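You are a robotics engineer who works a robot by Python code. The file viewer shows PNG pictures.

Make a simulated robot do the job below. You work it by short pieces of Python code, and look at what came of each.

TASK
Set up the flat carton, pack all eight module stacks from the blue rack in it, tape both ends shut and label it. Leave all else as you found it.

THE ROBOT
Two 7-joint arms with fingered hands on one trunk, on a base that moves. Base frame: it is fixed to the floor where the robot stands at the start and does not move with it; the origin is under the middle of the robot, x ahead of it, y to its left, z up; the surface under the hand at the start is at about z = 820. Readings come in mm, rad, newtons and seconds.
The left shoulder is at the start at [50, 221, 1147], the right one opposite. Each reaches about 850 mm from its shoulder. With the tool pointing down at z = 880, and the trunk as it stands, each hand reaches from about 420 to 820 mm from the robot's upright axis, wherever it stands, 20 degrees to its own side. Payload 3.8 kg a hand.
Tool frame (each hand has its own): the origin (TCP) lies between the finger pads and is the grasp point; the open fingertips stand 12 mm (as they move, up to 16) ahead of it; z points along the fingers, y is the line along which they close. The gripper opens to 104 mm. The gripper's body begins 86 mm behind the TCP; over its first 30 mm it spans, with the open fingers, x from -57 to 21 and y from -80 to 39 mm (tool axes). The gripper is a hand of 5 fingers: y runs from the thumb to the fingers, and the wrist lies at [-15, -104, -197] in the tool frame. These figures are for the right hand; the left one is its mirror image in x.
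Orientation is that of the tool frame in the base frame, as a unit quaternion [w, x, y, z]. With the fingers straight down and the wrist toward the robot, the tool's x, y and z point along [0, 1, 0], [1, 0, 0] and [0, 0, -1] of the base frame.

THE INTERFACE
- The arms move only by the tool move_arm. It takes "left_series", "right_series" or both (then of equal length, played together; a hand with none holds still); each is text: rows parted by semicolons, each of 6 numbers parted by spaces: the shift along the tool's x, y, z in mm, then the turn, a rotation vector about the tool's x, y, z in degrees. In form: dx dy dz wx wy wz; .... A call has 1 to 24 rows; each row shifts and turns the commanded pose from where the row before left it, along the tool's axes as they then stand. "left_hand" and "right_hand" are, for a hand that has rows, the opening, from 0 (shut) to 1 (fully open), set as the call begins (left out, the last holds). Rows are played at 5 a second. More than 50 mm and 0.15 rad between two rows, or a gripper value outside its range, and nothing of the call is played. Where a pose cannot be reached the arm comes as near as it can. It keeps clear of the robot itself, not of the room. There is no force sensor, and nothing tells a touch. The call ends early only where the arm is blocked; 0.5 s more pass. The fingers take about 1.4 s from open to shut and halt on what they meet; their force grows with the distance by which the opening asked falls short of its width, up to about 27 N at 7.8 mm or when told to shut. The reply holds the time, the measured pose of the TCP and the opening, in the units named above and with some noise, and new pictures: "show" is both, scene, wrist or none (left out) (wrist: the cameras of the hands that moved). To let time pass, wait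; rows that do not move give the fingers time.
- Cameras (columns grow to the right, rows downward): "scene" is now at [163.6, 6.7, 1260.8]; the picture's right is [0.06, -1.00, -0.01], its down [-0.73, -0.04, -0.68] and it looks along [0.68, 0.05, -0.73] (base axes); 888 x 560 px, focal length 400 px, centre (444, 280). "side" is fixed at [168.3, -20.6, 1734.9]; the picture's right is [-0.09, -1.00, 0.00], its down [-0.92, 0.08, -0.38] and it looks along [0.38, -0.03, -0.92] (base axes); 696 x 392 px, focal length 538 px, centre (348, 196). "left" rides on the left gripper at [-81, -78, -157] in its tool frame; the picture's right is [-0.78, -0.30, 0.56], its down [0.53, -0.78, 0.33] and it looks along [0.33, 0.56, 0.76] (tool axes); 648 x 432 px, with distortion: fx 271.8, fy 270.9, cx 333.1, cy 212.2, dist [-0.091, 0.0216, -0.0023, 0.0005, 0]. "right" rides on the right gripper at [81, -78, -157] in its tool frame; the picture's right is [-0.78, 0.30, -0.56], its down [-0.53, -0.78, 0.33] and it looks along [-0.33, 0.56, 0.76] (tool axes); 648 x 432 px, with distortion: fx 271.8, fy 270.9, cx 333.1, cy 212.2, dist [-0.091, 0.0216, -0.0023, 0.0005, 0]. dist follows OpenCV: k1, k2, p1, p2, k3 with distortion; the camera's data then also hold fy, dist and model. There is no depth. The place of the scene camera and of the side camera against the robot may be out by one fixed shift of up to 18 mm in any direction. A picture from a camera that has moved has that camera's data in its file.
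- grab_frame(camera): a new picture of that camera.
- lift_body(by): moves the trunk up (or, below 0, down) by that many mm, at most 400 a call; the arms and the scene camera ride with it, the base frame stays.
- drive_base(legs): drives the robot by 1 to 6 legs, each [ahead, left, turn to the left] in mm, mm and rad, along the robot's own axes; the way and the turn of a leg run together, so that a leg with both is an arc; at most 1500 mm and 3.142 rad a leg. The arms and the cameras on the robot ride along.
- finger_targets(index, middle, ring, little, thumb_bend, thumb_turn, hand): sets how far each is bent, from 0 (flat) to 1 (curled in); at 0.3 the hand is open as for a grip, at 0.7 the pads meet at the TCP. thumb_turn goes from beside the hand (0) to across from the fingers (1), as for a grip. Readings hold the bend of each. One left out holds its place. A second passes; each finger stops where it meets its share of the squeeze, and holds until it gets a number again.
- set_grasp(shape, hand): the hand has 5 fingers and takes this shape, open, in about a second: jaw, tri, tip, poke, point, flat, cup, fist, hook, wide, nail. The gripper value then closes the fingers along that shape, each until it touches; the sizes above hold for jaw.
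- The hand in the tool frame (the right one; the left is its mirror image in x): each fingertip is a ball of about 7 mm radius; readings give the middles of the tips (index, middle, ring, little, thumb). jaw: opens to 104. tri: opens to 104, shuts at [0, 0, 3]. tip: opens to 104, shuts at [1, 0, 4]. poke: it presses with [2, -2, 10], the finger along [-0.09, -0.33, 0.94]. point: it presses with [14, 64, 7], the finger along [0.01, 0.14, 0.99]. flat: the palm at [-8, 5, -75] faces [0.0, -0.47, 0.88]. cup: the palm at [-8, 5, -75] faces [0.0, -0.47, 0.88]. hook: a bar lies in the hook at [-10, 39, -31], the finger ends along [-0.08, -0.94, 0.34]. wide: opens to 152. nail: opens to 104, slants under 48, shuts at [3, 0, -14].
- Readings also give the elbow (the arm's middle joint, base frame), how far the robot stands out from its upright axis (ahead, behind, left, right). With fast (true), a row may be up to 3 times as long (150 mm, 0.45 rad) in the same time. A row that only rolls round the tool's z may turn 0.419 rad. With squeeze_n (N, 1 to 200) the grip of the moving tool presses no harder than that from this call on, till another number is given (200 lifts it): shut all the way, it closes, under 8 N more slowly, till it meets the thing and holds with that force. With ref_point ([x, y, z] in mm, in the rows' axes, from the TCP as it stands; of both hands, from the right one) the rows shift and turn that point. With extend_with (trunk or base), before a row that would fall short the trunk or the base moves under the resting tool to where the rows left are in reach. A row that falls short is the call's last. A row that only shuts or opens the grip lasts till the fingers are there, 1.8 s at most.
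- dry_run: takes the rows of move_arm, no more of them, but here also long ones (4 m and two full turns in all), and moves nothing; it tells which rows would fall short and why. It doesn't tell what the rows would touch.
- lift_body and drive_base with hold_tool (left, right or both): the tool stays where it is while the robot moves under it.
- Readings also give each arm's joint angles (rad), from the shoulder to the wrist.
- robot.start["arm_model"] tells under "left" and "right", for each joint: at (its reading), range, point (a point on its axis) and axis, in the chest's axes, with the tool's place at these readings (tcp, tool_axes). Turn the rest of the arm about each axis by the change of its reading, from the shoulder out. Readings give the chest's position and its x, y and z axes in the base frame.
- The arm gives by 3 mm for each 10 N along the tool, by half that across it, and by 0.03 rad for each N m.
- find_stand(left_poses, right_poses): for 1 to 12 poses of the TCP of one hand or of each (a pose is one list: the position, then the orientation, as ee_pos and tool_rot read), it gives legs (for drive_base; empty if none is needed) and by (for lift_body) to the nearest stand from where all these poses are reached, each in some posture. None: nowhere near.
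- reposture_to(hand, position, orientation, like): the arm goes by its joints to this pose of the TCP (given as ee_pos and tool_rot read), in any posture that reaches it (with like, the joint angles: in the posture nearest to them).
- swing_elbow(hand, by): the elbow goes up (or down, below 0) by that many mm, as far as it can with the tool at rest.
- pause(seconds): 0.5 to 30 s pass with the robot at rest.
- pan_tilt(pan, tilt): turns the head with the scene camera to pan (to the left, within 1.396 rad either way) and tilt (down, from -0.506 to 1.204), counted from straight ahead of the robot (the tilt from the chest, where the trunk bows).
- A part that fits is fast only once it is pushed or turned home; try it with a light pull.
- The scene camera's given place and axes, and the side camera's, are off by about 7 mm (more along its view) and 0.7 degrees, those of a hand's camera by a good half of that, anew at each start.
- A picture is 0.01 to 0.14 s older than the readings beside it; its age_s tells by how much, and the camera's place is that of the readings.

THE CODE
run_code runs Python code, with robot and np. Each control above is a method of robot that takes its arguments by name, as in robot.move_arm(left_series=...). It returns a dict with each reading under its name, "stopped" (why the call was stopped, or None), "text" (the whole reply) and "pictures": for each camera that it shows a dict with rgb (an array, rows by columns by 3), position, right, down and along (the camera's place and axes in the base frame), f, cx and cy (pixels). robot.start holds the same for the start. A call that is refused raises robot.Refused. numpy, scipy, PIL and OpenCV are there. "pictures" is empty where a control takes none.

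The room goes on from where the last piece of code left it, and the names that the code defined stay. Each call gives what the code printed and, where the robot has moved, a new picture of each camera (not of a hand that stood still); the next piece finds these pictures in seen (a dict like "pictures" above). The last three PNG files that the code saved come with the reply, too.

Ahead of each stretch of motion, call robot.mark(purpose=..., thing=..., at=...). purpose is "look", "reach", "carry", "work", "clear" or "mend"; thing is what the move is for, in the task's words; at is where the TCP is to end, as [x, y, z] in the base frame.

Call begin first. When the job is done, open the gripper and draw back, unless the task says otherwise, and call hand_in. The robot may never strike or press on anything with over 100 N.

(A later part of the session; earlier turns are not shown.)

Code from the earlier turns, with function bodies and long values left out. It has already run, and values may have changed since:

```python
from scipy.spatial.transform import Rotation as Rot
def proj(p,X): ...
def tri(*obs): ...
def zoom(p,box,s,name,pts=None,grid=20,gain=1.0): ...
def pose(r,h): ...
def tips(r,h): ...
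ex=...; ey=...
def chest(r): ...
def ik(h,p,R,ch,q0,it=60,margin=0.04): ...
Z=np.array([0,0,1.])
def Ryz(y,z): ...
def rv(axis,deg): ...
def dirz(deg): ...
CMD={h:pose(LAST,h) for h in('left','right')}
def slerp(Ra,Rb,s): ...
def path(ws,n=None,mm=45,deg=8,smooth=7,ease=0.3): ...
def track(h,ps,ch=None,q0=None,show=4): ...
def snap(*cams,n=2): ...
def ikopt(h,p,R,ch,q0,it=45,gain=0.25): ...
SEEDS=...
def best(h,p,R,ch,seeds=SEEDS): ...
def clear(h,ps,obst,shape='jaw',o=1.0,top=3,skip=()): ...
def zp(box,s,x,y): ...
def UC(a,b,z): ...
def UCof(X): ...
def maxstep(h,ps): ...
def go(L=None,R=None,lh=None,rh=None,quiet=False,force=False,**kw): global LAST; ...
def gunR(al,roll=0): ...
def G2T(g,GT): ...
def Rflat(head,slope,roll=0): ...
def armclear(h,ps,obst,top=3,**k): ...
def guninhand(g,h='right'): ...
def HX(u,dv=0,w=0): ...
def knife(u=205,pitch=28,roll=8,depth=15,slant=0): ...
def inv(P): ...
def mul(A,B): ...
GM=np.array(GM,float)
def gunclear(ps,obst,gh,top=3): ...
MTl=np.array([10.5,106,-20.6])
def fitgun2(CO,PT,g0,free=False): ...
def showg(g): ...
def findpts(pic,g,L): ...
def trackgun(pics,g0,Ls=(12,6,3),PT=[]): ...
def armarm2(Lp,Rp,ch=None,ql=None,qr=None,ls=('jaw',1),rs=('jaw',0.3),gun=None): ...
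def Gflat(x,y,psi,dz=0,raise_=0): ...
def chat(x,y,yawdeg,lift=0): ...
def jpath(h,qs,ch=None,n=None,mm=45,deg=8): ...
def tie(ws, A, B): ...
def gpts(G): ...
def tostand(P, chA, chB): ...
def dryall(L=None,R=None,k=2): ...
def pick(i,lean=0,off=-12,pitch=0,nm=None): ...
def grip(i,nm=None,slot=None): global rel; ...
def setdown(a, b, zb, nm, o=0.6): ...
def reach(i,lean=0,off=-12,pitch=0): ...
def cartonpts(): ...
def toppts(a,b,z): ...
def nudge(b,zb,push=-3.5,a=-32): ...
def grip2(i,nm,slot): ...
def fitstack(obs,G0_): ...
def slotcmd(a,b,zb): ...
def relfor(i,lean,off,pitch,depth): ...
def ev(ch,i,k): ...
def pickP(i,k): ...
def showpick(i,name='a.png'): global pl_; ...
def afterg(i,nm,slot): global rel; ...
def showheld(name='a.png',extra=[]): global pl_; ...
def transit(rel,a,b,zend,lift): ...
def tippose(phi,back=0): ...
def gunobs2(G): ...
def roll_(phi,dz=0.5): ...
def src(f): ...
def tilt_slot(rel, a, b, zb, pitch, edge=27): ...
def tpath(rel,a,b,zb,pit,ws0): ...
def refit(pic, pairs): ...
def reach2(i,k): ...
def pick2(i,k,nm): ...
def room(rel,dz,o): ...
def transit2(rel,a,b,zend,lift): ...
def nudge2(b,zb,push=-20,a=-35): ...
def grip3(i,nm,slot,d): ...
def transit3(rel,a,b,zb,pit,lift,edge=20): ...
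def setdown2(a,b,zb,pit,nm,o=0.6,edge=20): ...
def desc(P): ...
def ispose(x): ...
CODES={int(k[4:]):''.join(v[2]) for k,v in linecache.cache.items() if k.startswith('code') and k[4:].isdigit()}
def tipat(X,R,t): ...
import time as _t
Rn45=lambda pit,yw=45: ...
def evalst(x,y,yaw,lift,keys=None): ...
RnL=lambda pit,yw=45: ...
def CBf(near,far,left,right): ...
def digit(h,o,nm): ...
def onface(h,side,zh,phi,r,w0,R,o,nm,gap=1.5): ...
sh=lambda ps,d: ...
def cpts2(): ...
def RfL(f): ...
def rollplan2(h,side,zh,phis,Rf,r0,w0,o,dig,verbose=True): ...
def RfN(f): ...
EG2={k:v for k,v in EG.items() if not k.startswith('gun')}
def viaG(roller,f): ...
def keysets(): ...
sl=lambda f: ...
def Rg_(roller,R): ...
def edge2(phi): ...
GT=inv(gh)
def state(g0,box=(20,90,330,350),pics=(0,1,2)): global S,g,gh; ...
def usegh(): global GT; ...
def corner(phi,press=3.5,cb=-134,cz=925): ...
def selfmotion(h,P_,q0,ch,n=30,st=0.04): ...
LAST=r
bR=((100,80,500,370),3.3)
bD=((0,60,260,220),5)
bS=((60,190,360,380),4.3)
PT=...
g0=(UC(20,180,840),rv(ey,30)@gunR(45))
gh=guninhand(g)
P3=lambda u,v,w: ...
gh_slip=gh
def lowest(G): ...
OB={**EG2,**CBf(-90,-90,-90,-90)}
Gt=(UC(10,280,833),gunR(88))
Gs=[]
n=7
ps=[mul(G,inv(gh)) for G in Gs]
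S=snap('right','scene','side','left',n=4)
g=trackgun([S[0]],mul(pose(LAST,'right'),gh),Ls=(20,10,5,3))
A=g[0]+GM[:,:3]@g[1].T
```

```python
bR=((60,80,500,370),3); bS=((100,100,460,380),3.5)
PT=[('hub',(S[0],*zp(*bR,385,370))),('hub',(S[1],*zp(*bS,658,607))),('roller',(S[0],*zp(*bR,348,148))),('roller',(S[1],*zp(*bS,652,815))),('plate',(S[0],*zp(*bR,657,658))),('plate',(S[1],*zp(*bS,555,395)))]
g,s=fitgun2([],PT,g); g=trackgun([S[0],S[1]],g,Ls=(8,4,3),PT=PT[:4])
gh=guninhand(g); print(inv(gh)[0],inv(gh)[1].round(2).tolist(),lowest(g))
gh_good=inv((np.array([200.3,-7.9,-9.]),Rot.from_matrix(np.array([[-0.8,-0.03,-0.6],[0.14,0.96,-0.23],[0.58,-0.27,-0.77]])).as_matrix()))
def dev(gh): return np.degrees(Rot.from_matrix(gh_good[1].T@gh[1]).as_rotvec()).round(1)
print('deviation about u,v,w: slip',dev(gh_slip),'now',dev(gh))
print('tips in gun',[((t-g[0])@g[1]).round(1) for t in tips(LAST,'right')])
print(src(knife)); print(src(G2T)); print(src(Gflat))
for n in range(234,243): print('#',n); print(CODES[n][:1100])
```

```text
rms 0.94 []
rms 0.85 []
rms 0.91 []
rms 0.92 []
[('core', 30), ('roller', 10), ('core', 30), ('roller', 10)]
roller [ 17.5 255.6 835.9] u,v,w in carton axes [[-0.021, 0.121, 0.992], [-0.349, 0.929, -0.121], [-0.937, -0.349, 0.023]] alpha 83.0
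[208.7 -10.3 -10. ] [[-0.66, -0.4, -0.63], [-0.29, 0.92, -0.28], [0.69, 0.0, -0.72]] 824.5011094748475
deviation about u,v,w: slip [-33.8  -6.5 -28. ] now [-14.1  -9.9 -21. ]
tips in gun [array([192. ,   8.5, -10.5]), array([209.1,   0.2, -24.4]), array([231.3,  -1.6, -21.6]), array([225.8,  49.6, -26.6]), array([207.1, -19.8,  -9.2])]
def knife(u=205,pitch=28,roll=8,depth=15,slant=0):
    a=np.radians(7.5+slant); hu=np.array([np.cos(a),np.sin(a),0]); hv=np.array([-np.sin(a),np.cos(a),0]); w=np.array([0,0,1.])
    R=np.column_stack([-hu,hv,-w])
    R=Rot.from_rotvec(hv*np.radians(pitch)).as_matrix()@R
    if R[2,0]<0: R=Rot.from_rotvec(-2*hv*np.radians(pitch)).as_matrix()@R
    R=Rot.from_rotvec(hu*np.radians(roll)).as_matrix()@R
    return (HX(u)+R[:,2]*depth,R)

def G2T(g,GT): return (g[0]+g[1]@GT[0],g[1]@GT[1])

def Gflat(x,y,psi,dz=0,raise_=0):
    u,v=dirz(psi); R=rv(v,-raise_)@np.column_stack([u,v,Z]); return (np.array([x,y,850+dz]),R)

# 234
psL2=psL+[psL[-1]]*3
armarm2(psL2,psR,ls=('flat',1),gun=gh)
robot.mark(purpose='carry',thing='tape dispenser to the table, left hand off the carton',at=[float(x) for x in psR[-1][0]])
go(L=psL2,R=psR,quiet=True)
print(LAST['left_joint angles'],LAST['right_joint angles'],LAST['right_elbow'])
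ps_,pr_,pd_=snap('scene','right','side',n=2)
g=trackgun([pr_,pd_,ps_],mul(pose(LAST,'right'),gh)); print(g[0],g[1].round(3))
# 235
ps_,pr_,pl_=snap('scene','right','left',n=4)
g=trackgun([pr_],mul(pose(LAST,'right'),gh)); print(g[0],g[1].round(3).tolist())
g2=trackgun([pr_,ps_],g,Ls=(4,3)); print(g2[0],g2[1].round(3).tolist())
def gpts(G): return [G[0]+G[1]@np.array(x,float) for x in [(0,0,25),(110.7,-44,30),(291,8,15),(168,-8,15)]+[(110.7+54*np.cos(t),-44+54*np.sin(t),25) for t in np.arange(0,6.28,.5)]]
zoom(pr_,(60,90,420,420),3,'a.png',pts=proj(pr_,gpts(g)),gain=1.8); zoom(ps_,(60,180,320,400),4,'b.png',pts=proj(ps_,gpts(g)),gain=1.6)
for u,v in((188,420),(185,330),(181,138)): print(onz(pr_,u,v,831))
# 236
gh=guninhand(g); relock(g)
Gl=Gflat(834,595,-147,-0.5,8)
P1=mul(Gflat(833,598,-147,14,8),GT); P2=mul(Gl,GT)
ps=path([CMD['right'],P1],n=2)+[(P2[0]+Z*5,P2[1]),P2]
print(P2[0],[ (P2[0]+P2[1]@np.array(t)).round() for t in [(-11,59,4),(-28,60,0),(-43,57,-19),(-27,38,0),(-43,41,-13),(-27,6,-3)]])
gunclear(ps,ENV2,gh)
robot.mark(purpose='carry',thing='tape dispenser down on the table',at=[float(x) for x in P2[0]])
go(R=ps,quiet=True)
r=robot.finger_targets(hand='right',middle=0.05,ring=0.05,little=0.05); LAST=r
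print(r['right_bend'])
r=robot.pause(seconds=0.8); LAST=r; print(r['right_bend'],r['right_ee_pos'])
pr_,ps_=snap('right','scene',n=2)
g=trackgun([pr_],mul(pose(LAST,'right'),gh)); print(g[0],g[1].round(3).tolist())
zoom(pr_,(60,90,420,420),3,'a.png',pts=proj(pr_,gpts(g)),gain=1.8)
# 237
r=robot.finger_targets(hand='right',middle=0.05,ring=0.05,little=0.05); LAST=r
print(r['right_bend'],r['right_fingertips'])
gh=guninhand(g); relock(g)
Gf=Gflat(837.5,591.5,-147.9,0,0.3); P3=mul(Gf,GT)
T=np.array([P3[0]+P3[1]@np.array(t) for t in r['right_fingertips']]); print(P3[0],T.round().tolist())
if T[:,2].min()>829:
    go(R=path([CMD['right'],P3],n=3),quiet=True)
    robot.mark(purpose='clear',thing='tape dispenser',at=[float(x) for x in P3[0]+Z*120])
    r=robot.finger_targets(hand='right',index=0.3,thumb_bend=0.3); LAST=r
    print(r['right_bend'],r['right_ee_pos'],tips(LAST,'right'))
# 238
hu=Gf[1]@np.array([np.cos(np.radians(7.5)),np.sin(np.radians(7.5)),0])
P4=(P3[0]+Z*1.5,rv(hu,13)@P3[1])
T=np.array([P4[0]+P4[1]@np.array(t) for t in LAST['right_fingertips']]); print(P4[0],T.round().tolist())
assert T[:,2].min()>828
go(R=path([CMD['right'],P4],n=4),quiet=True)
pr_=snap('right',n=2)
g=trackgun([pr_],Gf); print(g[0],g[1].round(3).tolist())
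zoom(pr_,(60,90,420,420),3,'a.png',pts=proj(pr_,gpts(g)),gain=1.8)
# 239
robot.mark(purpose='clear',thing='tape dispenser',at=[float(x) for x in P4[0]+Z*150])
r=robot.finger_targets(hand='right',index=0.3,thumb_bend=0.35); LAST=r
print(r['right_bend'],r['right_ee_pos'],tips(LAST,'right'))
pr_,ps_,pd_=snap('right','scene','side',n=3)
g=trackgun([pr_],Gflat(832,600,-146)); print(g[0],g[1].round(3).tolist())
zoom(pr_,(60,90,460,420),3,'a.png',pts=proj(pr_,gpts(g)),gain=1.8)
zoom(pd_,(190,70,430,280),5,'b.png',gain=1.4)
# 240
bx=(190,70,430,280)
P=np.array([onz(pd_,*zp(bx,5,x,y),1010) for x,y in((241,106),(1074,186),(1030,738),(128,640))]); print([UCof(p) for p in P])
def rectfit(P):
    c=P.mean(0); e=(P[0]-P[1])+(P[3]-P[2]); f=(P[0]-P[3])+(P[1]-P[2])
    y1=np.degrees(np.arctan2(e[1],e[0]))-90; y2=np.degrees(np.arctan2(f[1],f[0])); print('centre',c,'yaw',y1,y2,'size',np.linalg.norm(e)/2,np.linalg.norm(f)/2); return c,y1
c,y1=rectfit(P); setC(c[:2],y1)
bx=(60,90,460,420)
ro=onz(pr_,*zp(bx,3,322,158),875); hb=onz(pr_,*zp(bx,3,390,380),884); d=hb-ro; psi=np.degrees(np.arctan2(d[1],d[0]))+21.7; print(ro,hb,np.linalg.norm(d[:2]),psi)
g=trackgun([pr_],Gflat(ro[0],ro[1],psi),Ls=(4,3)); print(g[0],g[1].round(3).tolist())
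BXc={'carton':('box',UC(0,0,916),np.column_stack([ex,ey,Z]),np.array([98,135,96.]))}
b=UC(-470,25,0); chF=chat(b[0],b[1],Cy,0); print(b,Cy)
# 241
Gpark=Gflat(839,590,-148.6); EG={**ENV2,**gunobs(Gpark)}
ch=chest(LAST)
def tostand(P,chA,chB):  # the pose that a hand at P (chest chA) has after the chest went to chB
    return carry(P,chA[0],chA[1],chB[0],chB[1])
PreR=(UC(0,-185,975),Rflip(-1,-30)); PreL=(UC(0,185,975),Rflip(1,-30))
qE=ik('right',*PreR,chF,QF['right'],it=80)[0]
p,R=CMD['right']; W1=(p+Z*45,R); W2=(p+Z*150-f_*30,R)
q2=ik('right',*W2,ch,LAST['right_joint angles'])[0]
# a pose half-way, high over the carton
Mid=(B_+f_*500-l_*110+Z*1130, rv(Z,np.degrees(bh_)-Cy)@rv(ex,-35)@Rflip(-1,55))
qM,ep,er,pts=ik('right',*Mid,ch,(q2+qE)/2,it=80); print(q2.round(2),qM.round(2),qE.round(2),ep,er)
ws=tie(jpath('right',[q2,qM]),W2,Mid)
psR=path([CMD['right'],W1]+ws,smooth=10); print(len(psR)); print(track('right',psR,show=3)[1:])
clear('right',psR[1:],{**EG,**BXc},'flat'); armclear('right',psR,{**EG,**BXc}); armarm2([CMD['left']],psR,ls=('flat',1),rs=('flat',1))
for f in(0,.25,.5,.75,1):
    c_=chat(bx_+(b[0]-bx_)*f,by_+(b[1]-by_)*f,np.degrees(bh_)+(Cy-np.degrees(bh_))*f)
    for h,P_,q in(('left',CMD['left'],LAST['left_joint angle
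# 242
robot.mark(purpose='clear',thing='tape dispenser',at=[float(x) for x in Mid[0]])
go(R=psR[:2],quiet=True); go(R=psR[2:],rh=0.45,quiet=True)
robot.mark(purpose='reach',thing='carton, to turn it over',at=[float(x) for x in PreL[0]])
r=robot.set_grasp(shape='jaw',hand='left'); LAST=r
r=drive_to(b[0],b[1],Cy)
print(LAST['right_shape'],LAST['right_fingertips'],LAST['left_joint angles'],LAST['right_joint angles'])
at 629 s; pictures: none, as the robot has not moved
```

```python
import linecache
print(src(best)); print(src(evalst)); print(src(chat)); print(SEEDS)
a_=np.radians(7.5); hv_=np.array([-np.sin(a_),np.cos(a_),0]); Mh=np.eye(3)-2*np.outer(hv_,hv_); Mx=np.diag([-1.,1,1])
def mir(T): return (HX(230)+Mh@(T[0]-HX(230)),Mh@T[1]@Mx)
KL_=mir(knife(206,37,2,10)); KL_=(KL_[0]-KL_[1][:,1]*2,KL_[1]); GTL=mir(inv(gh_good))
print(KL_[0],KL_[1].round(2).tolist()); print(GTL[0],GTL[1].round(2).tolist())
def TPL(a,b,z,al,yaw=0,roll=0): return mul((UC(a,b,z),rv(Z,yaw)@rv(ey,roll)@gunR(al)),GTL)
t0=_t.time()
for psi in(-90,-105,-120):
    P=G2T(Gflat(636,547.5,psi),KL_)
    for st in((40,330,11,0),(110,200,0,-60),(110,150,-20,-60),(110,100,-40,-60),(110,0,0,-60),(110,0,-20,-60)):
        q,m,pts=best('left',P[0],P[1],chat(*st)); print(psi,st,round(m,2),q.round(2).tolist(),pts[5].round(),round(np.linalg.norm(pts[5]-pts[1])))
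print(_t.time()-t0)
```

```text
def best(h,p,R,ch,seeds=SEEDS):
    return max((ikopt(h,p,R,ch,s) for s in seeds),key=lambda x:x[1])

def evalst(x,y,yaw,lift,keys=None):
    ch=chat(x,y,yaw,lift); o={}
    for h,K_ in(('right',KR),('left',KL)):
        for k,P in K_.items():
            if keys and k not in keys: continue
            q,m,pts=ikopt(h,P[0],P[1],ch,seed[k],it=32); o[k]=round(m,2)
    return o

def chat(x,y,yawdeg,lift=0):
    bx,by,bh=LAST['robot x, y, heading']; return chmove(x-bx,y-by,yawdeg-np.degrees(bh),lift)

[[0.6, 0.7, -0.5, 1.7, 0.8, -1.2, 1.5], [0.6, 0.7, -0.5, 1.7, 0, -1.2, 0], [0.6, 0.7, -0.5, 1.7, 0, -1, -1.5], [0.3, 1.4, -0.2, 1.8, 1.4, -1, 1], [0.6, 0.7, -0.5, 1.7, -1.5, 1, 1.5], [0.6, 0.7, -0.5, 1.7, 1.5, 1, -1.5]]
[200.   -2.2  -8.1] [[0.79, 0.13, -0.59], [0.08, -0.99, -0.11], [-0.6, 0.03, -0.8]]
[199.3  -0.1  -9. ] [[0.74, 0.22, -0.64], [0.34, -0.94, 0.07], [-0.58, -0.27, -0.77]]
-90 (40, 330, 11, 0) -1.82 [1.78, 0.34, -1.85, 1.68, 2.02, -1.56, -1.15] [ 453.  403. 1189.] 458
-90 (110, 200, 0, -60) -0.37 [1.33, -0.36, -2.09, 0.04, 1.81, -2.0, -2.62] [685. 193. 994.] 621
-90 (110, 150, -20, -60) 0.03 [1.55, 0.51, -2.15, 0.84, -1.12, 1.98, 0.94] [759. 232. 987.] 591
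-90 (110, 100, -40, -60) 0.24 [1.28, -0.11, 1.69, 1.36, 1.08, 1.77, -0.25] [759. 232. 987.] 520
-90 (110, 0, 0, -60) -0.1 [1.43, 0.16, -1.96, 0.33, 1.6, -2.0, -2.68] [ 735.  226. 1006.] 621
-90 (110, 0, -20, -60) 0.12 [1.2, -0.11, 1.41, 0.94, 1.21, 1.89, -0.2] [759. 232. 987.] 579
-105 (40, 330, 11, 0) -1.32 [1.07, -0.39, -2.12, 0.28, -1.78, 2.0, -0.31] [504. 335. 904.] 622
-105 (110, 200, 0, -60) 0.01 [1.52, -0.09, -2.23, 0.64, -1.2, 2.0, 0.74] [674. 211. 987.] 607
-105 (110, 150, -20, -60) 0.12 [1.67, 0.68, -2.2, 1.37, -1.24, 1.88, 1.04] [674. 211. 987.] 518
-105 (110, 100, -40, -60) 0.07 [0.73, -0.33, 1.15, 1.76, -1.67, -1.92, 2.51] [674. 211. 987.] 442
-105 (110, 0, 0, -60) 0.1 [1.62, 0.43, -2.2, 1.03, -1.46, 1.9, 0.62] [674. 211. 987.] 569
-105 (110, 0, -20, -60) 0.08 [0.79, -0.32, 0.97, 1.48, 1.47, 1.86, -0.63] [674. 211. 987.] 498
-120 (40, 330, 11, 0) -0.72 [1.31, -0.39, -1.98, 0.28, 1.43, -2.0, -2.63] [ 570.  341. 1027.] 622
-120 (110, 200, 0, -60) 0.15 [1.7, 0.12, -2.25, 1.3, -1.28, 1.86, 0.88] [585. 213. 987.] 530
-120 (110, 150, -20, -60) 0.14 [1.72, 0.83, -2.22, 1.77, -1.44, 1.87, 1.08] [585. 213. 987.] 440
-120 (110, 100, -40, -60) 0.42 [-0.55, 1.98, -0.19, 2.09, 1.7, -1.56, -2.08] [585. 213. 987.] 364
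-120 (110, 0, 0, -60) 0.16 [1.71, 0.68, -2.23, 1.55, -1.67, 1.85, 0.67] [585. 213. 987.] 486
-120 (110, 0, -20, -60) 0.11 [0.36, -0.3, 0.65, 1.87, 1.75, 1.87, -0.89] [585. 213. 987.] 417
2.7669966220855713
at 629 s; pictures: none, as the robot has not moved
```

```python
def Gcom(psi,com=(611,422),dz=0,raise_=0):
    u,v=dirz(psi); o=np.array([*com,0])-125*u+25*v; return Gflat(o[0],o[1],psi,dz,raise_)
MTr=MTl*[-1,1,1]
def RT(a,b,z,R): return (UC(a,b,z)-R@MTr,R)
Rr=Rflat(40,6,-3)
KL={'pick':G2T(Gcom(-145),KL_),'up':(G2T(Gcom(-145),KL_)[0]+Z*120,G2T(Gcom(-145),KL_)[1]),'t0':TPL(0,70,937,90),'t1':TPL(0,137,935,50),'t2':TPL(0,146,915,14),'t3':TPL(0,146,872,14),'t4':TPL(0,146,866,66),'t5':TPL(0,205,890,66),
    'put':mul(Gcom(-125,dz=0,raise_=6),GTL),'put2':G2T(Gcom(-130),KL_)}
KR={'hold':RT(20,-40,930,Rr),'lab':(np.array([688,-168,896.]),Ryz(rv(Z,-7)@np.array([np.sin(.6),0,np.cos(.6)]),rv(Z,-7)@np.array([np.cos(.6),0,-np.sin(.6)]))),
    'lab2':(UC(-48,-42,950),Ryz(ey*np.sin(.7)+Z*np.cos(.7),ey*np.cos(.7)-Z*np.sin(.7)))}
ch=chat(90,80,0,-30); seed={}
for h,K_ in(('left',KL),('right',KR)):
    for k,P in K_.items():
        q,m,pts=best(h,P[0],P[1],ch); seed[k]=q; print(k,P[0].round(),round(m,2),q.round(2).tolist(),'wr',pts[5].round(),round(np.linalg.norm(pts[5]-pts[1])))
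```

```text
pick [563. 360. 842.] 0.22 [1.63, 0.45, -2.21, 1.53, -1.87, 1.78, 0.54] wr [540. 191. 987.] 489
up [563. 360. 962.] 0.17 [2.0, 0.48, -2.3, 1.72, -1.64, 1.84, 0.49] wr [ 540.  191. 1107.] 449
t0 [ 583.  128. 1136.] 0.33 [0.87, 0.75, -0.57, 2.19, -2.02, 1.02, 2.39] wr [ 449.  266. 1250.] 339
t1 [ 644.  313. 1088.] 0.85 [0.43, 0.96, -0.2, 1.66, -0.75, 0.82, 1.53] wr [ 526.  501. 1117.] 462
t2 [667. 384. 963.] 0.78 [0.56, 0.75, -0.49, 0.91, -0.08, 1.23, 1.22] wr [546. 562. 904.] 583
t3 [667. 384. 920.] 0.62 [0.74, 0.74, -0.94, 0.66, 0.25, 1.38, 1.06] wr [546. 562. 861.] 606
t4 [ 632.  277. 1048.] 0.7 [0.4, 0.96, -0.24, 1.82, -1.06, 0.75, 1.56] wr [ 510.  452. 1116.] 429
t5 [ 650.  333. 1072.] 0.86 [0.49, 0.99, -0.22, 1.65, -0.95, 0.89, 1.49] wr [ 528.  508. 1140.] 464
put [589. 347. 862.] 0.31 [1.65, 0.47, -2.07, 1.34, -1.61, 1.7, 0.75] wr [ 608.  218. 1044.] 523
put2 [580. 350. 842.] 0.18 [1.58, 0.3, -2.19, 1.2, -1.66, 1.82, 0.56] wr [602. 181. 987.] 546
hold [472.  -7. 871.] 0.11 [0.26, 1.01, -0.94, 2.4, -0.16, -0.94, 1.03] wr [ 317.  -79. 1015.] 280
lab [ 688. -168.  896.] 0.79 [0.3, 0.75, -0.7, 1.73, -1.05, -0.75, 1.82] wr [ 466. -156.  921.] 449
lab2 [494.  39. 950.] 0.51 [0.16, 0.84, -0.46, 2.01, -0.95, 0.64, 1.74] wr [ 440. -173.  997.] 385
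at 629 s; pictures: none, as the robot has not moved
```

```python
def Ggrip(psi,xy,dz=0,raise_=0):
    u,v=dirz(psi); o=np.array([*xy,0])-200*u; return Gflat(o[0],o[1],psi,dz,raise_)
OB={**EG2,**CBf(-90,-90,-90,-90)}
def leftplan(G1,Gput):
    Pk=G2T(G1,KL_); up=mul((G1[0]+Z*110,G1[1]),GTL)
    A=path([Pk,(Pk[0]+Z*30,Pk[1]),up,TPL(-10,200,985,25),TPL(0,110,975,65),TPL(0,70,950,90),TPL(0,70,937,90)],smooth=10)
    B=path([TPL(0,70,937,90),TPL(0,122,937,80),TPL(0,140,932,50),TPL(0,146,918,26),TPL(0,146,875,25),TPL(0,146,868,66),TPL(0,205,890,66)])
    C=path([TPL(0,205,890,66),TPL(-10,240,930,30),mul((Gput[0]+Z*60,Gput[1]),GTL),mul(Gput,GTL)],smooth=10)
    return Pk,A,B,C
for psi,xy in((-150,(560,440)),(-165,(560,440))):
    G1=Ggrip(psi,xy); Pk,A,B,C=leftplan(G1,Gcom(-145,raise_=4)); print(psi,len(A),len(B),len(C))
    clear('left',[Pk],OB,'jaw',0.4); clear('left',A,OB,'jaw',0.3); clear('left',B,OB,'jaw',0.3); clear('left',C,OB,'jaw',0.3)
    gunclear(A+B+C,EG2,inv(GTL),4)
    for st in((90,80,0,-30),(60,160,0,-30),(60,160,-15,-30),(40,240,-10,-30)):
        ch=chat(*st); out=[]
        for s in SEEDS:
            q,m,pts=ikopt('left',Pk[0],Pk[1],ch,s)
            if m<0: continue
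            q1,w1,m1=track('left',A,ch=ch,q0=q,show=0); q2,w2,m2=track('left',B,ch=ch,q0=q1,show=0); q3,w3,m3=track('left',C,ch=ch,q0=q2,show=0)
            out.append((round(min(m1,m2,m3),2) if max(w1,w2,w3)<1 else -round(max(w1,w2,w3),1),np.round([m1,m2,m3],2).tolist(),q.round(1).tolist(),q1.round(1).tolist()))
        print(st,sorted(out)[-2:])
```

```text
-150 37 18 32
left clear: [((0, 'ring', 0), 'table'), ((28, 'wrist', 0), 'nearW'), ((30, 'wrist', 0), 'leftF')]
left clear: [((27, 'ring', 0), 'table'), ((52, 'wrist', 0), 'nearW'), ((55, 'wrist', 0), 'leftF')]
left clear: [((67, 'wrist', 10), 'table'), ((93, 'wrist', 10), 'rack'), ((130, 'thumb', 10), 'sign')]
left clear: [((7, 'ring', 31), 'table'), ((40, 'wrist', 31), 'nearW'), ((42, 'wrist', 31), 'leftF')]
gun clear: [((-1, 61, 86), 'table'), ((51, 0, 76), 'sign'), ((105, 43, 1), 'rack'), ((228, 40, 36), 'disp')]
(90, 80, 0, -30) [(np.float64(0.04), [0.15, 0.36, 0.04], [0.3, -0.1, -0.0, 1.7, -1.0, -1.7, 2.2], [0.8, 0.7, -0.5, 2.2, -2.0, 1.1, 2.4]), (np.float64(0.04), [0.17, 0.36, 0.04], [0.3, -0.1, 0.0, 1.7, 2.1, 1.7, -0.9], [0.8, 0.6, -0.4, 2.2, 1.0, -1.2, -0.8])]
(60, 160, 0, -30) [(np.float64(-4.3), [0.04, 0.12, 0.04], [1.6, 0.5, -2.2, 1.5, 1.2, -1.8, -2.7], [2.4, 0.6, -2.2, 2.0, -2.5, 0.2, -2.6]), (np.float64(-2.1), [0.07, 0.13, 0.04], [0.4, -0.2, -0.1, 1.5, 2.1, 1.8, -0.8], [2.6, 0.4, -2.5, 2.0, -0.6, -0.2, 2.1])]
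(60, 160, -15, -30) [(np.float64(-17.1), [0.04, 0.28, 0.04], [0.2, -0.1, 0.1, 1.7, -1.1, -1.9, 2.3], [0.7, 0.5, -0.3, 2.2, -2.3, 1.3, 2.4]), (np.float64(-7.6), [0.04, 0.04, 0.04], [1.5, 0.9, -2.0, 1.7, 1.0, -1.9, -2.6], [-0.6, 2.2, 0.7, 2.2, -2.4, 0.4, -2.7])]
(40, 240, -10, -30) [(np.float64(-31.0), [0.04, 0.06, 0.04], [0.4, -0.2, -0.1, 1.5, -1.1, -1.9, 2.4], [2.6, 0.3, -2.5, 2.0, -0.1, -0.3, 1.7]), (np.float64(-6.1), [0.04, 0.08, 0.04], [0.4, -0.3, -0.0, 1.5, 2.0, 1.9, -0.7], [2.6, 0.3, -2.5, 2.0, -0.1, -0.3, 1.6])]
-165 35 18 32
left clear: [((0, 'ring', 0), 'table'), ((41, 'wrist', 0), 'nearW'), ((43, 'wrist', 0), 'leftW')]
left clear: [((27, 'ring', 0), 'table'), ((64, 'wrist', 0), 'nearW'), ((66, 'wrist', 0), 'leftW')]
left clear: [((67, 'wrist', 10), 'table'), ((93, 'wrist', 10), 'rack'), ((130, 'thumb', 10), 'sign')]
left clear: [((7, 'ring', 31), 'table'), ((40, 'wrist', 31), 'nearW'), ((42, 'wrist', 31), 'leftF')]
gun clear: [((-1, 61, 84), 'table'), ((51, 0, 74), 'sign'), ((121, 46, 1), 'rack'), ((228, 40, 34), 'disp')]
(90, 80, 0, -30) [(np.float64(0.04), [0.2, 0.36, 0.04], [0.1, 0.0, -0.1, 1.8, -0.8, -1.6, 2.1], [1.1, 0.9, -0.8, 2.2, -2.0, 0.9, 2.5]), (np.float64(0.04), [0.23, 0.36, 0.04], [0.1, -0.0, -0.0, 1.8, 2.3, 1.6, -1.1], [0.8, 0.7, -0.5, 2.2, 1.1, -1.1, -0.8])]
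(60, 160, 0, -30) [(np.float64(-2.1), [0.16, 0.51, 0.04], [0.2, -0.1, -0.2, 1.7, -0.9, -1.7, 2.2], [1.1, 0.5, -0.8, 2.0, -2.2, 1.0, 2.5]), (np.float64(-2.1), [0.19, 0.51, 0.04], [0.2, -0.1, -0.2, 1.7, 2.2, 1.7, -1.0], [1.0, 0.4, -0.7, 2.0, 0.9, -1.1, -0.7])]
(60, 160, -15, -30) [(np.float64(0.04), [0.16, 0.28, 0.04], [0.1, -0.0, 0.1, 1.9, -1.0, -1.7, 2.1], [0.9, 0.9, -0.6, 2.2, -2.2, 1.0, 2.7]), (np.float64(0.04), [0.17, 0.28, 0.04], [0.1, -0.1, 0.1, 1.9, 2.2, 1.7, -1.0], [0.8, 0.8, -0.5, 2.2, 0.9, -1.1, -0.6])]
(40, 240, -10, -30) [(np.float64(-24.3), [0.04, 0.06, 0.04], [0.3, 0.0, -0.3, 1.7, -0.9, -1.9, 2.3], [2.6, 0.3, -2.5, 2.0, -0.1, -0.3, 1.7]), (np.float64(-6.1), [0.05, 0.07, 0.04], [0.2, -0.2, -0.1, 1.7, 2.1, 1.8, -0.9], [2.6, 0.3, -2.5, 2.0, -0.1, -0.3, 1.7])]
at 629 s; pictures: none, as the robot has not moved
```

```python
ST4=(90,80,0); ch4=chat(*ST4); ch=chest(LAST)
G1=Ggrip(-165,(560,440)); PkL=G2T(G1,KL_)
PreL=(PkL[0]+Z*135+G1[1][:,0]*10,PkL[1]); PreL0=tostand(PreL,ch4,ch); print(desc(PreL0))
qP,m,_=ikopt('left',*PkL,ch4,[0.1,0,-0.1,1.8,-0.8,-1.6,2.1]); qW=ik('left',*PreL,ch4,qP)[0]; print(qP.round(2),m,qW.round(2))
p,R=CMD['left']; d_=rv(Z,-25)@ex
W1=(p+Z*30-d_*8,R); W2=(p+Z*50-d_*45+ey*70,R)
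q1=ik('left',*W2,ch,LAST['left_joint angles'])[0]
ws=tie(jpath('left',[q1,qW]),W2,PreL0)
psL=path([CMD['left'],W1]+ws); print(len(psL),maxstep('left',psL)); print(track('left',psL,show=3)[1:])
clear('left',psL[1:],OB,'flat'); armarm2(psL,[CMD['right']],ls=('flat',1),gun=gh)
# right: gun from upright to flat
Ge=Ggrip(-165,(560,440),22,8); n=22; Gs=[]
for i in range(1,n+1):
    f=i/n; R_=slerp(g[1],Ge[1],f); gp0=g[0]+g[1]@[130,-20,0]; gp1=Ge[0]+Ge[1]@[130,-20,0]; s=min(1,f*1.25); s=s*(2-s)
    G=(gp0+(gp1-gp0)*s-R_@[130,-20,0],R_); G=(G[0]+Z*(820+np.interp(f,[0,.15,.8,1],[4,25,28,22])-lowest(G)),R_); Gs.append(G)
def ghf(f): return (gh[0]+(gh_good[0]-gh[0])*f,slerp(gh[1],gh_good[1],f))
psR=[mul(G,inv(gh)) for G in Gs]
for G in Gs[::3]: print(G[0].round(),G[1][:,0].round(2),G[1][:,1].round(2),G[1][:,2].round(2))
print(maxstep('right',psR)); print(track('right',psR,show=3)[1:])
gunclear(psR,OB,gh,4); gunclear(psR,OB,gh_good,4); clear('right',psR,OB,'jaw',0.3); armclear('right',psR,OB)
armarm2(psL,[CMD['right']]*4+psR,ls=('flat',1),gun=gh)
```

```text
p=[423.0, 770.0, 977.0] y=[-0.55, 0.83, 0.03] z=[0.49, 0.35, -0.8]
[ 0.1  0.1 -0.1  1.8 -0.8 -1.6  2.2] 0.4132307547298537 [ 0.2  0.1 -0.1  2.1 -0.8 -1.9  1.9]
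27 (np.float64(33.1), np.float64(7.7))
left 0 [441.6 203.5 887.8] [0.69, 0.23, -1.32, 1.83, 0.13, -0.84, 0.6] e 0 0 elb [ 189.  627. 1000.] wr [ 324.  328. 1032.]
left 3 [442.2 292.5 917.3] [0.71, 0.51, -1.24, 2.06, 0.27, -0.82, 0.58] e 0 0 elb [ 167.  704. 1023.] wr [ 321.  415. 1060.]
left 6 [497.7 332.  962.6] [0.65, 0.46, -1.07, 2.07, 0.09, -0.99, 0.8] e 0 0 elb [ 164.  690. 1012.] wr [ 339.  422. 1092.]
left 9 [539.3 391.5 998.6] [0.6, 0.41, -0.91, 2.06, -0.07, -1.16, 1.03] e 0 0 elb [ 160.  678. 1002.] wr [ 355.  439. 1117.]
left 12 [ 561.5  467.  1020.7] [0.55, 0.38, -0.77, 2.06, -0.21, -1.32, 1.24] e 0 0 elb [153. 669. 994.] wr [ 368.  464. 1134.]
left 15 [ 561.4  549.4 1027.4] [0.49, 0.35, -0.62, 2.06, -0.34, -1.49, 1.44] e 0 0 elb [142. 662. 985.] wr [ 378.  494. 1142.]
left 18 [ 539.8  628.3 1020.8] [0.42, 0.31, -0.47, 2.06, -0.46, -1.64, 1.61] e 0 0 elb [128. 653. 975.] wr [ 382.  527. 1143.]
left 21 [ 501.4  695.4 1005.7] [0.34, 0.26, -0.33, 2.06, -0.58, -1.77, 1.74] e 0 0 elb [113. 638. 964.] wr [ 382.  560. 1138.]
left 24 [454.4 745.6 987.9] [0.27, 0.18, -0.19, 2.06, -0.72, -1.86, 1.83] e 0 0 elb [100. 617. 954.] wr [ 378.  589. 1128.]
left 26 [423.3 769.5 976.9] [0.23, 0.12, -0.11, 2.06, -0.81, -1.89, 1.87] e 0 0 elb [ 94. 600. 949.] wr [ 374.  606. 1122.]
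(np.float64(0.006567843020389778), np.float64(0.11215642140828241))
left clear: [((25, 'idx', 0), 'nearW'), ((25, 'mid', 0), 'nearF'), ((28, 'mid', 0), 'leftF')]
arm-arm (-5, 'idx', 'palm', 8)
[646. 333. 842.] [0. 0. 1.] [ 0.1  1.  -0. ] [-1.   0.1  0. ]
[646. 420. 858.] [ 0.  -0.2  1. ] [0.4 0.9 0.2] [-0.9  0.3  0.1]
[657. 489. 861.] [-0.1 -0.5  0.9] [0.6 0.7 0.4] [-0.8  0.6  0.3]
[677. 535. 865.] [-0.2 -0.7  0.7] [0.8 0.3 0.5] [-0.6  0.7  0.4]
[701. 556. 870.] [-0.5 -0.7  0.5] [ 0.8 -0.1  0.5] [-0.3  0.7  0.6]
[725. 552. 878.] [-0.7 -0.7  0.4] [ 0.7 -0.5  0.4] [-0.1  0.6  0.8]
[744. 526. 877.] [-0.8 -0.5  0.2] [ 0.5 -0.8  0.2] [0.1 0.3 0.9]
[753. 492. 871.] [-1.  -0.3  0.1] [ 0.3 -1.  -0. ] [0.1 0.  1. ]
(np.float64(14.5), np.float64(7.9))
right 0 [ 662.2  328.6 1050.4] [1.22, 0.56, -1.02, 1.64, 0.81, -1.34, -0.85] e 0 0 elb [ 371.   35. 1139.] wr [ 534.  305. 1233.]
right 3 [ 655.1  355.7 1056.8] [1.18, 0.49, -0.98, 1.65, 0.67, -1.34, -0.41] e 0 0 elb [ 372.   53. 1127.] wr [ 523.  325. 1235.]
right 6 [ 641.7  374.4 1035.7] [1.07, 0.45, -0.95, 1.7, 0.46, -1.35, 0.03] e 0 0 elb [ 362.   62. 1100.] wr [ 503.  340. 1208.]
right 9 [ 623.   388.6 1004.9] [0.93, 0.4, -0.92, 1.76, 0.23, -1.38, 0.48] e 0 0 elb [ 344.   71. 1066.] wr [ 477.  354. 1170.]
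right 12 [601.5 401.3 969.7] [0.78, 0.33, -0.9, 1.79, -0.0, -1.44, 0.89] e 0 0 elb [ 317.   86. 1029.] wr [ 448.  371. 1130.]
right 15 [580.2 414.1 940.4] [0.64, 0.24, -0.87, 1.78, -0.21, -1.5, 1.28] e 0 0 elb [285. 107. 998.] wr [ 421.  390. 1096.]
right 18 [562.3 427.7 911.3] [0.51, 0.12, -0.83, 1.73, -0.39, -1.54, 1.66] e 0 0 elb [249. 135. 975.] wr [ 401.  413. 1066.]
right 21 [549.6 447.9 890. ] [0.41, -0.04, -0.78, 1.64, -0.54, -1.56, 2.03] e 0 0 elb [217. 173. 964.] wr [ 388.  443. 1045.]
(np.float64(0.002831084605493346), np.float64(0.3663109659201069))
gun clear: [((10, 0, 0), 'table'), ((60, 48, 0), 'leftF'), ((60, 48, 0), 'leftW'), ((63, 48, 0), 'farF')]
gun clear: [((11, 0, 10), 'table'), ((43, 39, 0), 'leftF'), ((43, 39, 0), 'leftW'), ((45, 39, 0), 'farF')]
right clear: [((46, 'ring', 21), 'table'), ((133, 'palm', 19), 'nearW'), ((134, 'palm', 19), 'leftW')]
right arm clear: [((97, 3, 11), 'nearF'), ((97, 3, 11), 'nearW'), ((102, 3, 11), 'rightF')]
arm-arm (-27, 'cam', 'wrist', 13)
at 629 s; pictures: none, as the robot has not moved
```

```python
W3=(np.array([440,480,935.]),slerp(R,PreL0[1],.38))
psL=path([CMD['left'],W1,W2,W3,PreL0],smooth=20); print(len(psL),maxstep('left',psL)); print(track('left',psL,show=4)[1:])
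clear('left',psL[1:],OB,'flat'); armclear('left',psL,OB)
for k in(8,10,12,14): armarm2(psL,[CMD['right']]*k+psR,ls=('flat',1),gun=gh)
```

```text
26 (np.float64(35.0), np.float64(7.9))
left 0 [441.9 206.  886.3] [0.69, 0.24, -1.32, 1.83, 0.13, -0.83, 0.6] e 0 0 elb [ 188.  629. 1000.] wr [ 325.  331. 1030.]
left 4 [436.5 327.8 917. ] [0.56, 0.6, -1.16, 2.16, 0.07, -0.83, 0.73] e 0 0 elb [ 127.  719. 1011.] wr [ 294.  438. 1050.]
left 8 [438.5 416.6 927.5] [0.21, 0.67, -0.92, 2.29, -0.38, -0.95, 1.15] e 0 0 elb [ 45. 724. 992.] wr [ 252.  472. 1038.]
left 12 [438.2 510.7 939.4] [-0.02, 0.6, -0.72, 2.34, -0.66, -1.17, 1.49] e 0 0 elb [ -4. 702. 978.] wr [ 239.  487. 1038.]
left 16 [433.  601.1 952.6] [-0.09, 0.43, -0.53, 2.33, -0.78, -1.43, 1.68] e 0 0 elb [-13. 657. 958.] wr [ 261.  502. 1055.]
left 20 [428.2 684.8 964.7] [-0.01, 0.2, -0.32, 2.25, -0.83, -1.64, 1.75] e 0 0 elb [ 21. 604. 941.] wr [ 310.  537. 1084.]
left 24 [424.1 754.9 974.8] [0.17, 0.02, -0.1, 2.1, -0.89, -1.78, 1.79] e 0 0 elb [ 82. 570. 944.] wr [ 363.  591. 1115.]
left 25 [423.3 769.5 976.9] [0.22, -0.01, -0.04, 2.06, -0.91, -1.81, 1.8] e 0 0 elb [ 98. 565. 947.] wr [ 374.  606. 1122.]
(np.float64(0.0032754562530724683), np.float64(0.1662172801363817))
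left clear: [((23, 'idx', 0), 'nearW'), ((23, 'mid', 0), 'nearF'), ((26, 'mid', 0), 'leftF')]
left arm clear: [((188, 9, 0), 'nearF'), ((188, 9, 0), 'nearW'), ((189, 9, 0), 'leftW')]
arm-arm (45, 'cam', 'cam', 18)
arm-arm (62, 'cam', 'cam', 19)
arm-arm (65, 'wrist', 'wrist', 33)
arm-arm (65, 'wrist', 'wrist', 35)
at 629 s; pictures: none, as the robot has not moved
```

```python
W3=(np.array([475,490,935.]),slerp(R,PreL0[1],.38))
psL=path([CMD['left'],W1,W2,W3,PreL0],smooth=20); k=12
Rq=[CMD['right']]*k+psR[:len(psL)-k]
print(len(psL),track('left',psL,show=0)[1:]); armarm2(psL,Rq,ls=('flat',1),gun=gh)
robot.mark(purpose='mend',thing='tape gun: lay it flat to take it with the left hand',at=psR[-1][0].round().tolist())
go(L=psL[:k],quiet=True)
go(L=psL[k:],R=Rq[k:],quiet=True)
print(LAST['left_joint angles'],LAST['right_joint angles'],LAST['right_bend'],LAST['right_fingertips'])
S=snap('right','scene','side','left',n=3)
def trytrack(pics,P_,cands):
    bestg=None
    for c in cands:
        G=mul(P_,c); o=findpts(pics[0],G,14); n_=len(o['core'])
        if bestg is None or n_>bestg[0]: bestg=(n_,G)
    print('core pts',bestg[0]); return trackgun(pics,bestg[1],Ls=(14,8,4,3))
g=trytrack([S[0]],pose(LAST,'right'),[ghf(f) for f in(0,.25,.5,.75,1)])
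ghn=guninhand(g); print(dev(ghn),lowest(g)); A=g[0]+GM[:,:3]@g[1].T
zoom(S[0],(60,80,500,400),2.8,'r.png',gain=2.0,pts=proj(S[0],gpts(g)))
```

```text
26 (np.float64(0.0032925132842846123), np.float64(0.1987153982363017))
arm-arm (70, 'wrist', 'cam', 24)
[0.241, 0.154, -0.127, 2.056, -0.78, -1.918, 1.895] [0.707, 0.269, -0.857, 1.782, -0.113, -1.468, 0.986] [0.59, 0.66, 0.74, 0.41, 0.69, 1.0] [[6.1, 20.4, 5.2], [-12.8, 8.4, 6.9], [-26.2, -2.0, -8.6], [-40.7, 47.4, -14.4], [0.5, -11.8, 3.8]]
core pts 30
rms 0.25 []
rms 0.18 []
rms 0.18 []
rms 0.19 []
[('core', 30), ('roller', 10)]
roller [-30.4 514.7 863.7] u,v,w in carton axes [[-0.183, -0.835, 0.519], [0.774, 0.204, 0.6], [-0.607, 0.512, 0.609]] alpha 148.1
[ -3.6  -9.2 -14.7] 837.5510779941568
at 635 s; pictures: scene, right, left, side, r.png
```

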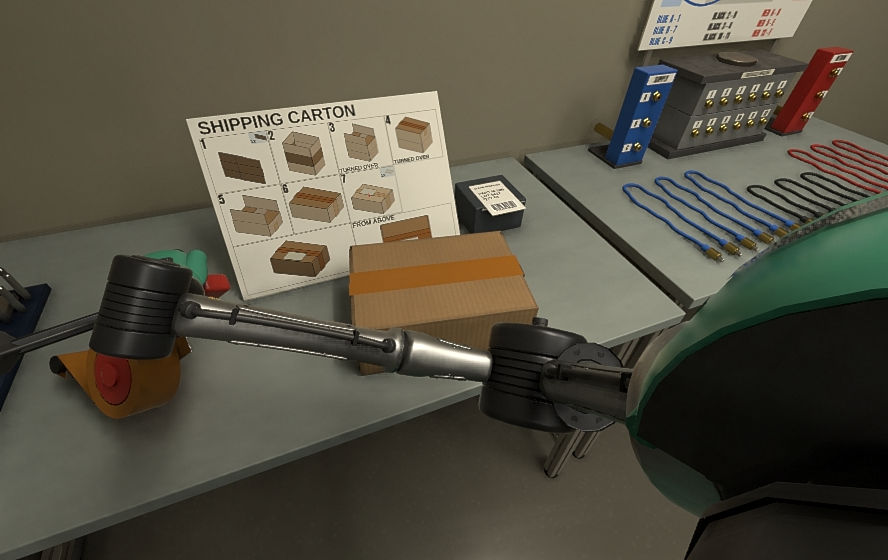

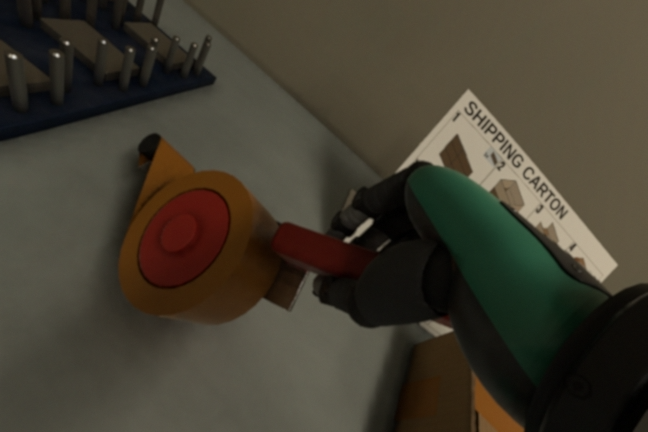

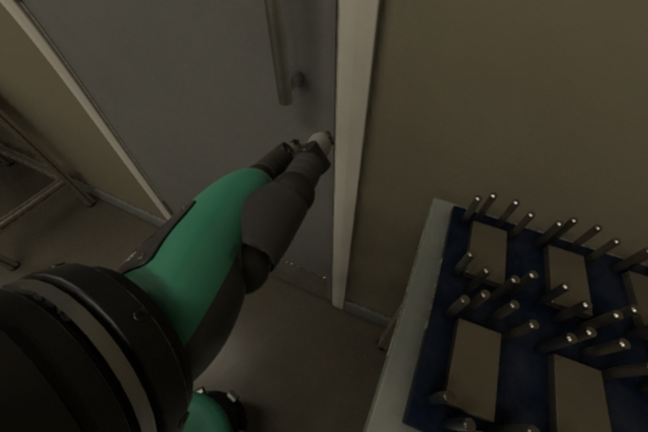

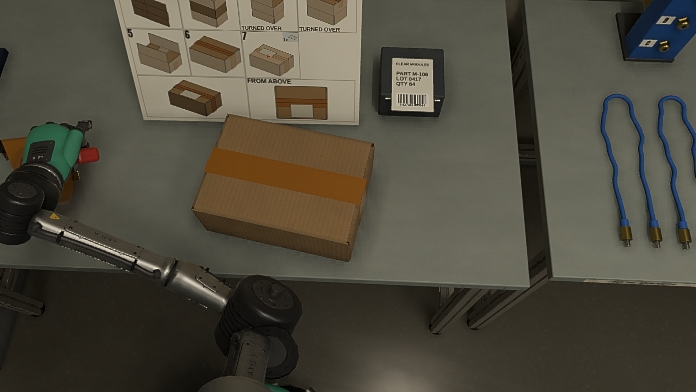

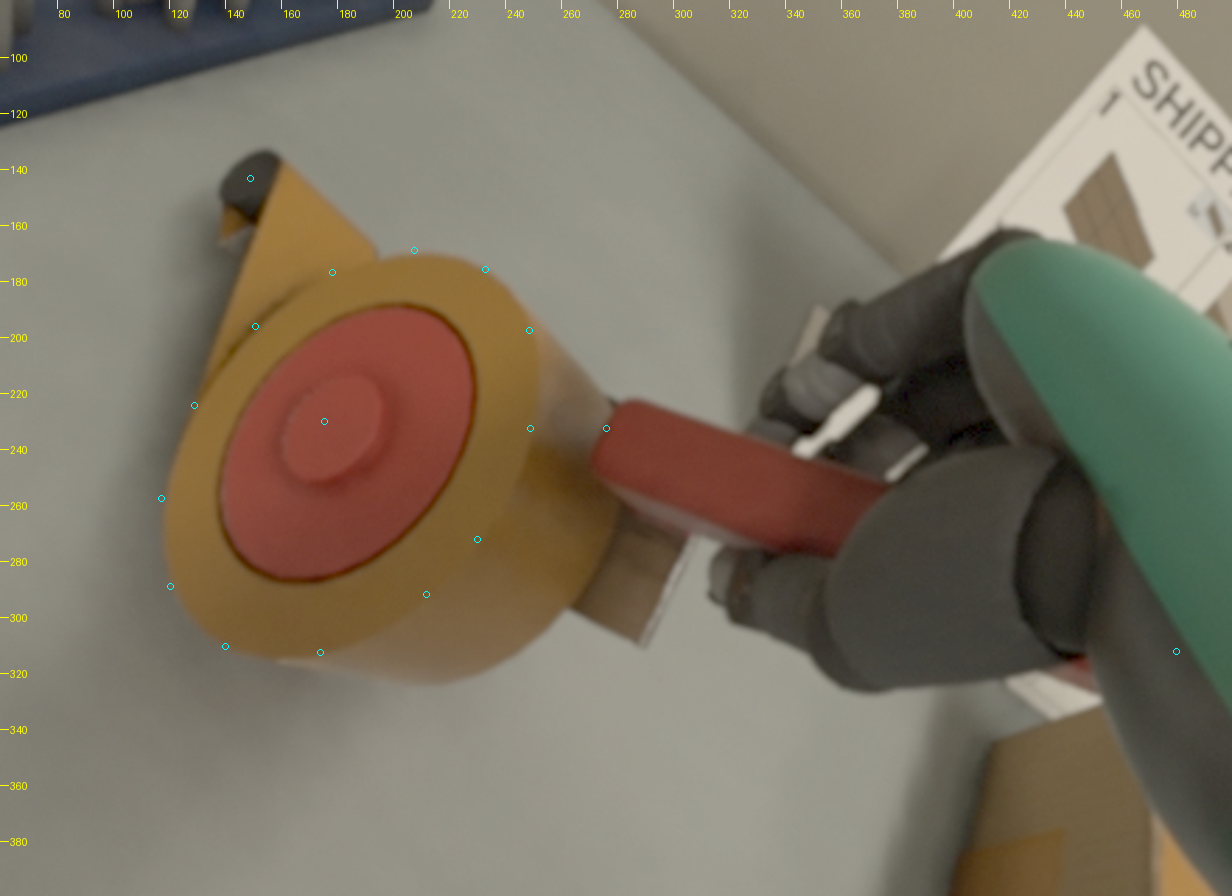

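```python
gh=ghn; usegh()
ps=path([CMD['right'],mul(Ggrip(-165,(560,440),20,8),GT)])
ps=[(p_+Z*max(0,838-lowest(mul((p_,R_),gh))),R_) for p_,R_ in ps]
print(len(ps),track('right',ps,show=0)[1:]); armarm2([CMD['left']],ps,ls=('flat',1),gun=gh); armclear('right',ps,OB)
go(R=ps,quiet=True)
S=snap('right','scene','side','left',n=3)
g=trytrack([S[0]],pose(LAST,'right'),[gh,gh_good]); g=trackgun([S[0],S[1]],g,Ls=(4,3))
gh=guninhand(g); print(dev(gh),lowest(g),g[0],g[1].round(3).tolist(),LAST['right_bend'])
print('tips in gun',[((t-g[0])@g[1]).round(1) for t in tips(LAST,'right')])
zoom(S[0],(60,80,500,400),2.8,'r.png',gain=2.0,pts=proj(S[0],gpts(g)))
```

```text
11 (np.float64(0.003144176541791466), np.float64(0.2988159773463651))
arm-arm (71, 'wrist', 'cam', 1)
right arm clear: [((110, 3, 0), 'nearF'), ((110, 3, 0), 'nearW'), ((115, 3, 0), 'rightF')]
core pts 30
rms 0.19 []
rms 0.21 []
rms 0.21 []
rms 0.2 []
[('core', 30), ('roller', 10)]
roller [ 56.4 470.7 864.6] u,v,w in carton axes [[-0.827, -0.542, 0.149], [0.55, -0.835, 0.017], [0.116, 0.096, 0.989]] alpha 164.6
rms 0.6 []
rms 0.57 []
[('core', 30), ('roller', 10), ('core', 20), ('roller', 10)]
roller [ 55.5 470.  865.7] u,v,w in carton axes [[-0.824, -0.544, 0.158], [0.554, -0.832, 0.027], [0.116, 0.11, 0.987]] alpha 163.8
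[ -2.2 -10.3 -14.3] 836.6748210346059 [752.  493.1 865.7] [[-0.953, 0.266, 0.145], [-0.259, -0.964, 0.068], [0.158, 0.027, 0.987]] [0.59, 0.66, 0.74, 0.41, 0.69, 1.0]
tips in gun [array([187.4,   9.7, -12.8]), array([203.7,  -1. , -25.1]), array([225.1,  -2.5, -22.6]), array([224.9,  45. , -38.8]), array([203.2, -19.1, -10.1])]
at 638 s; pictures: scene, right, side, r.png
```

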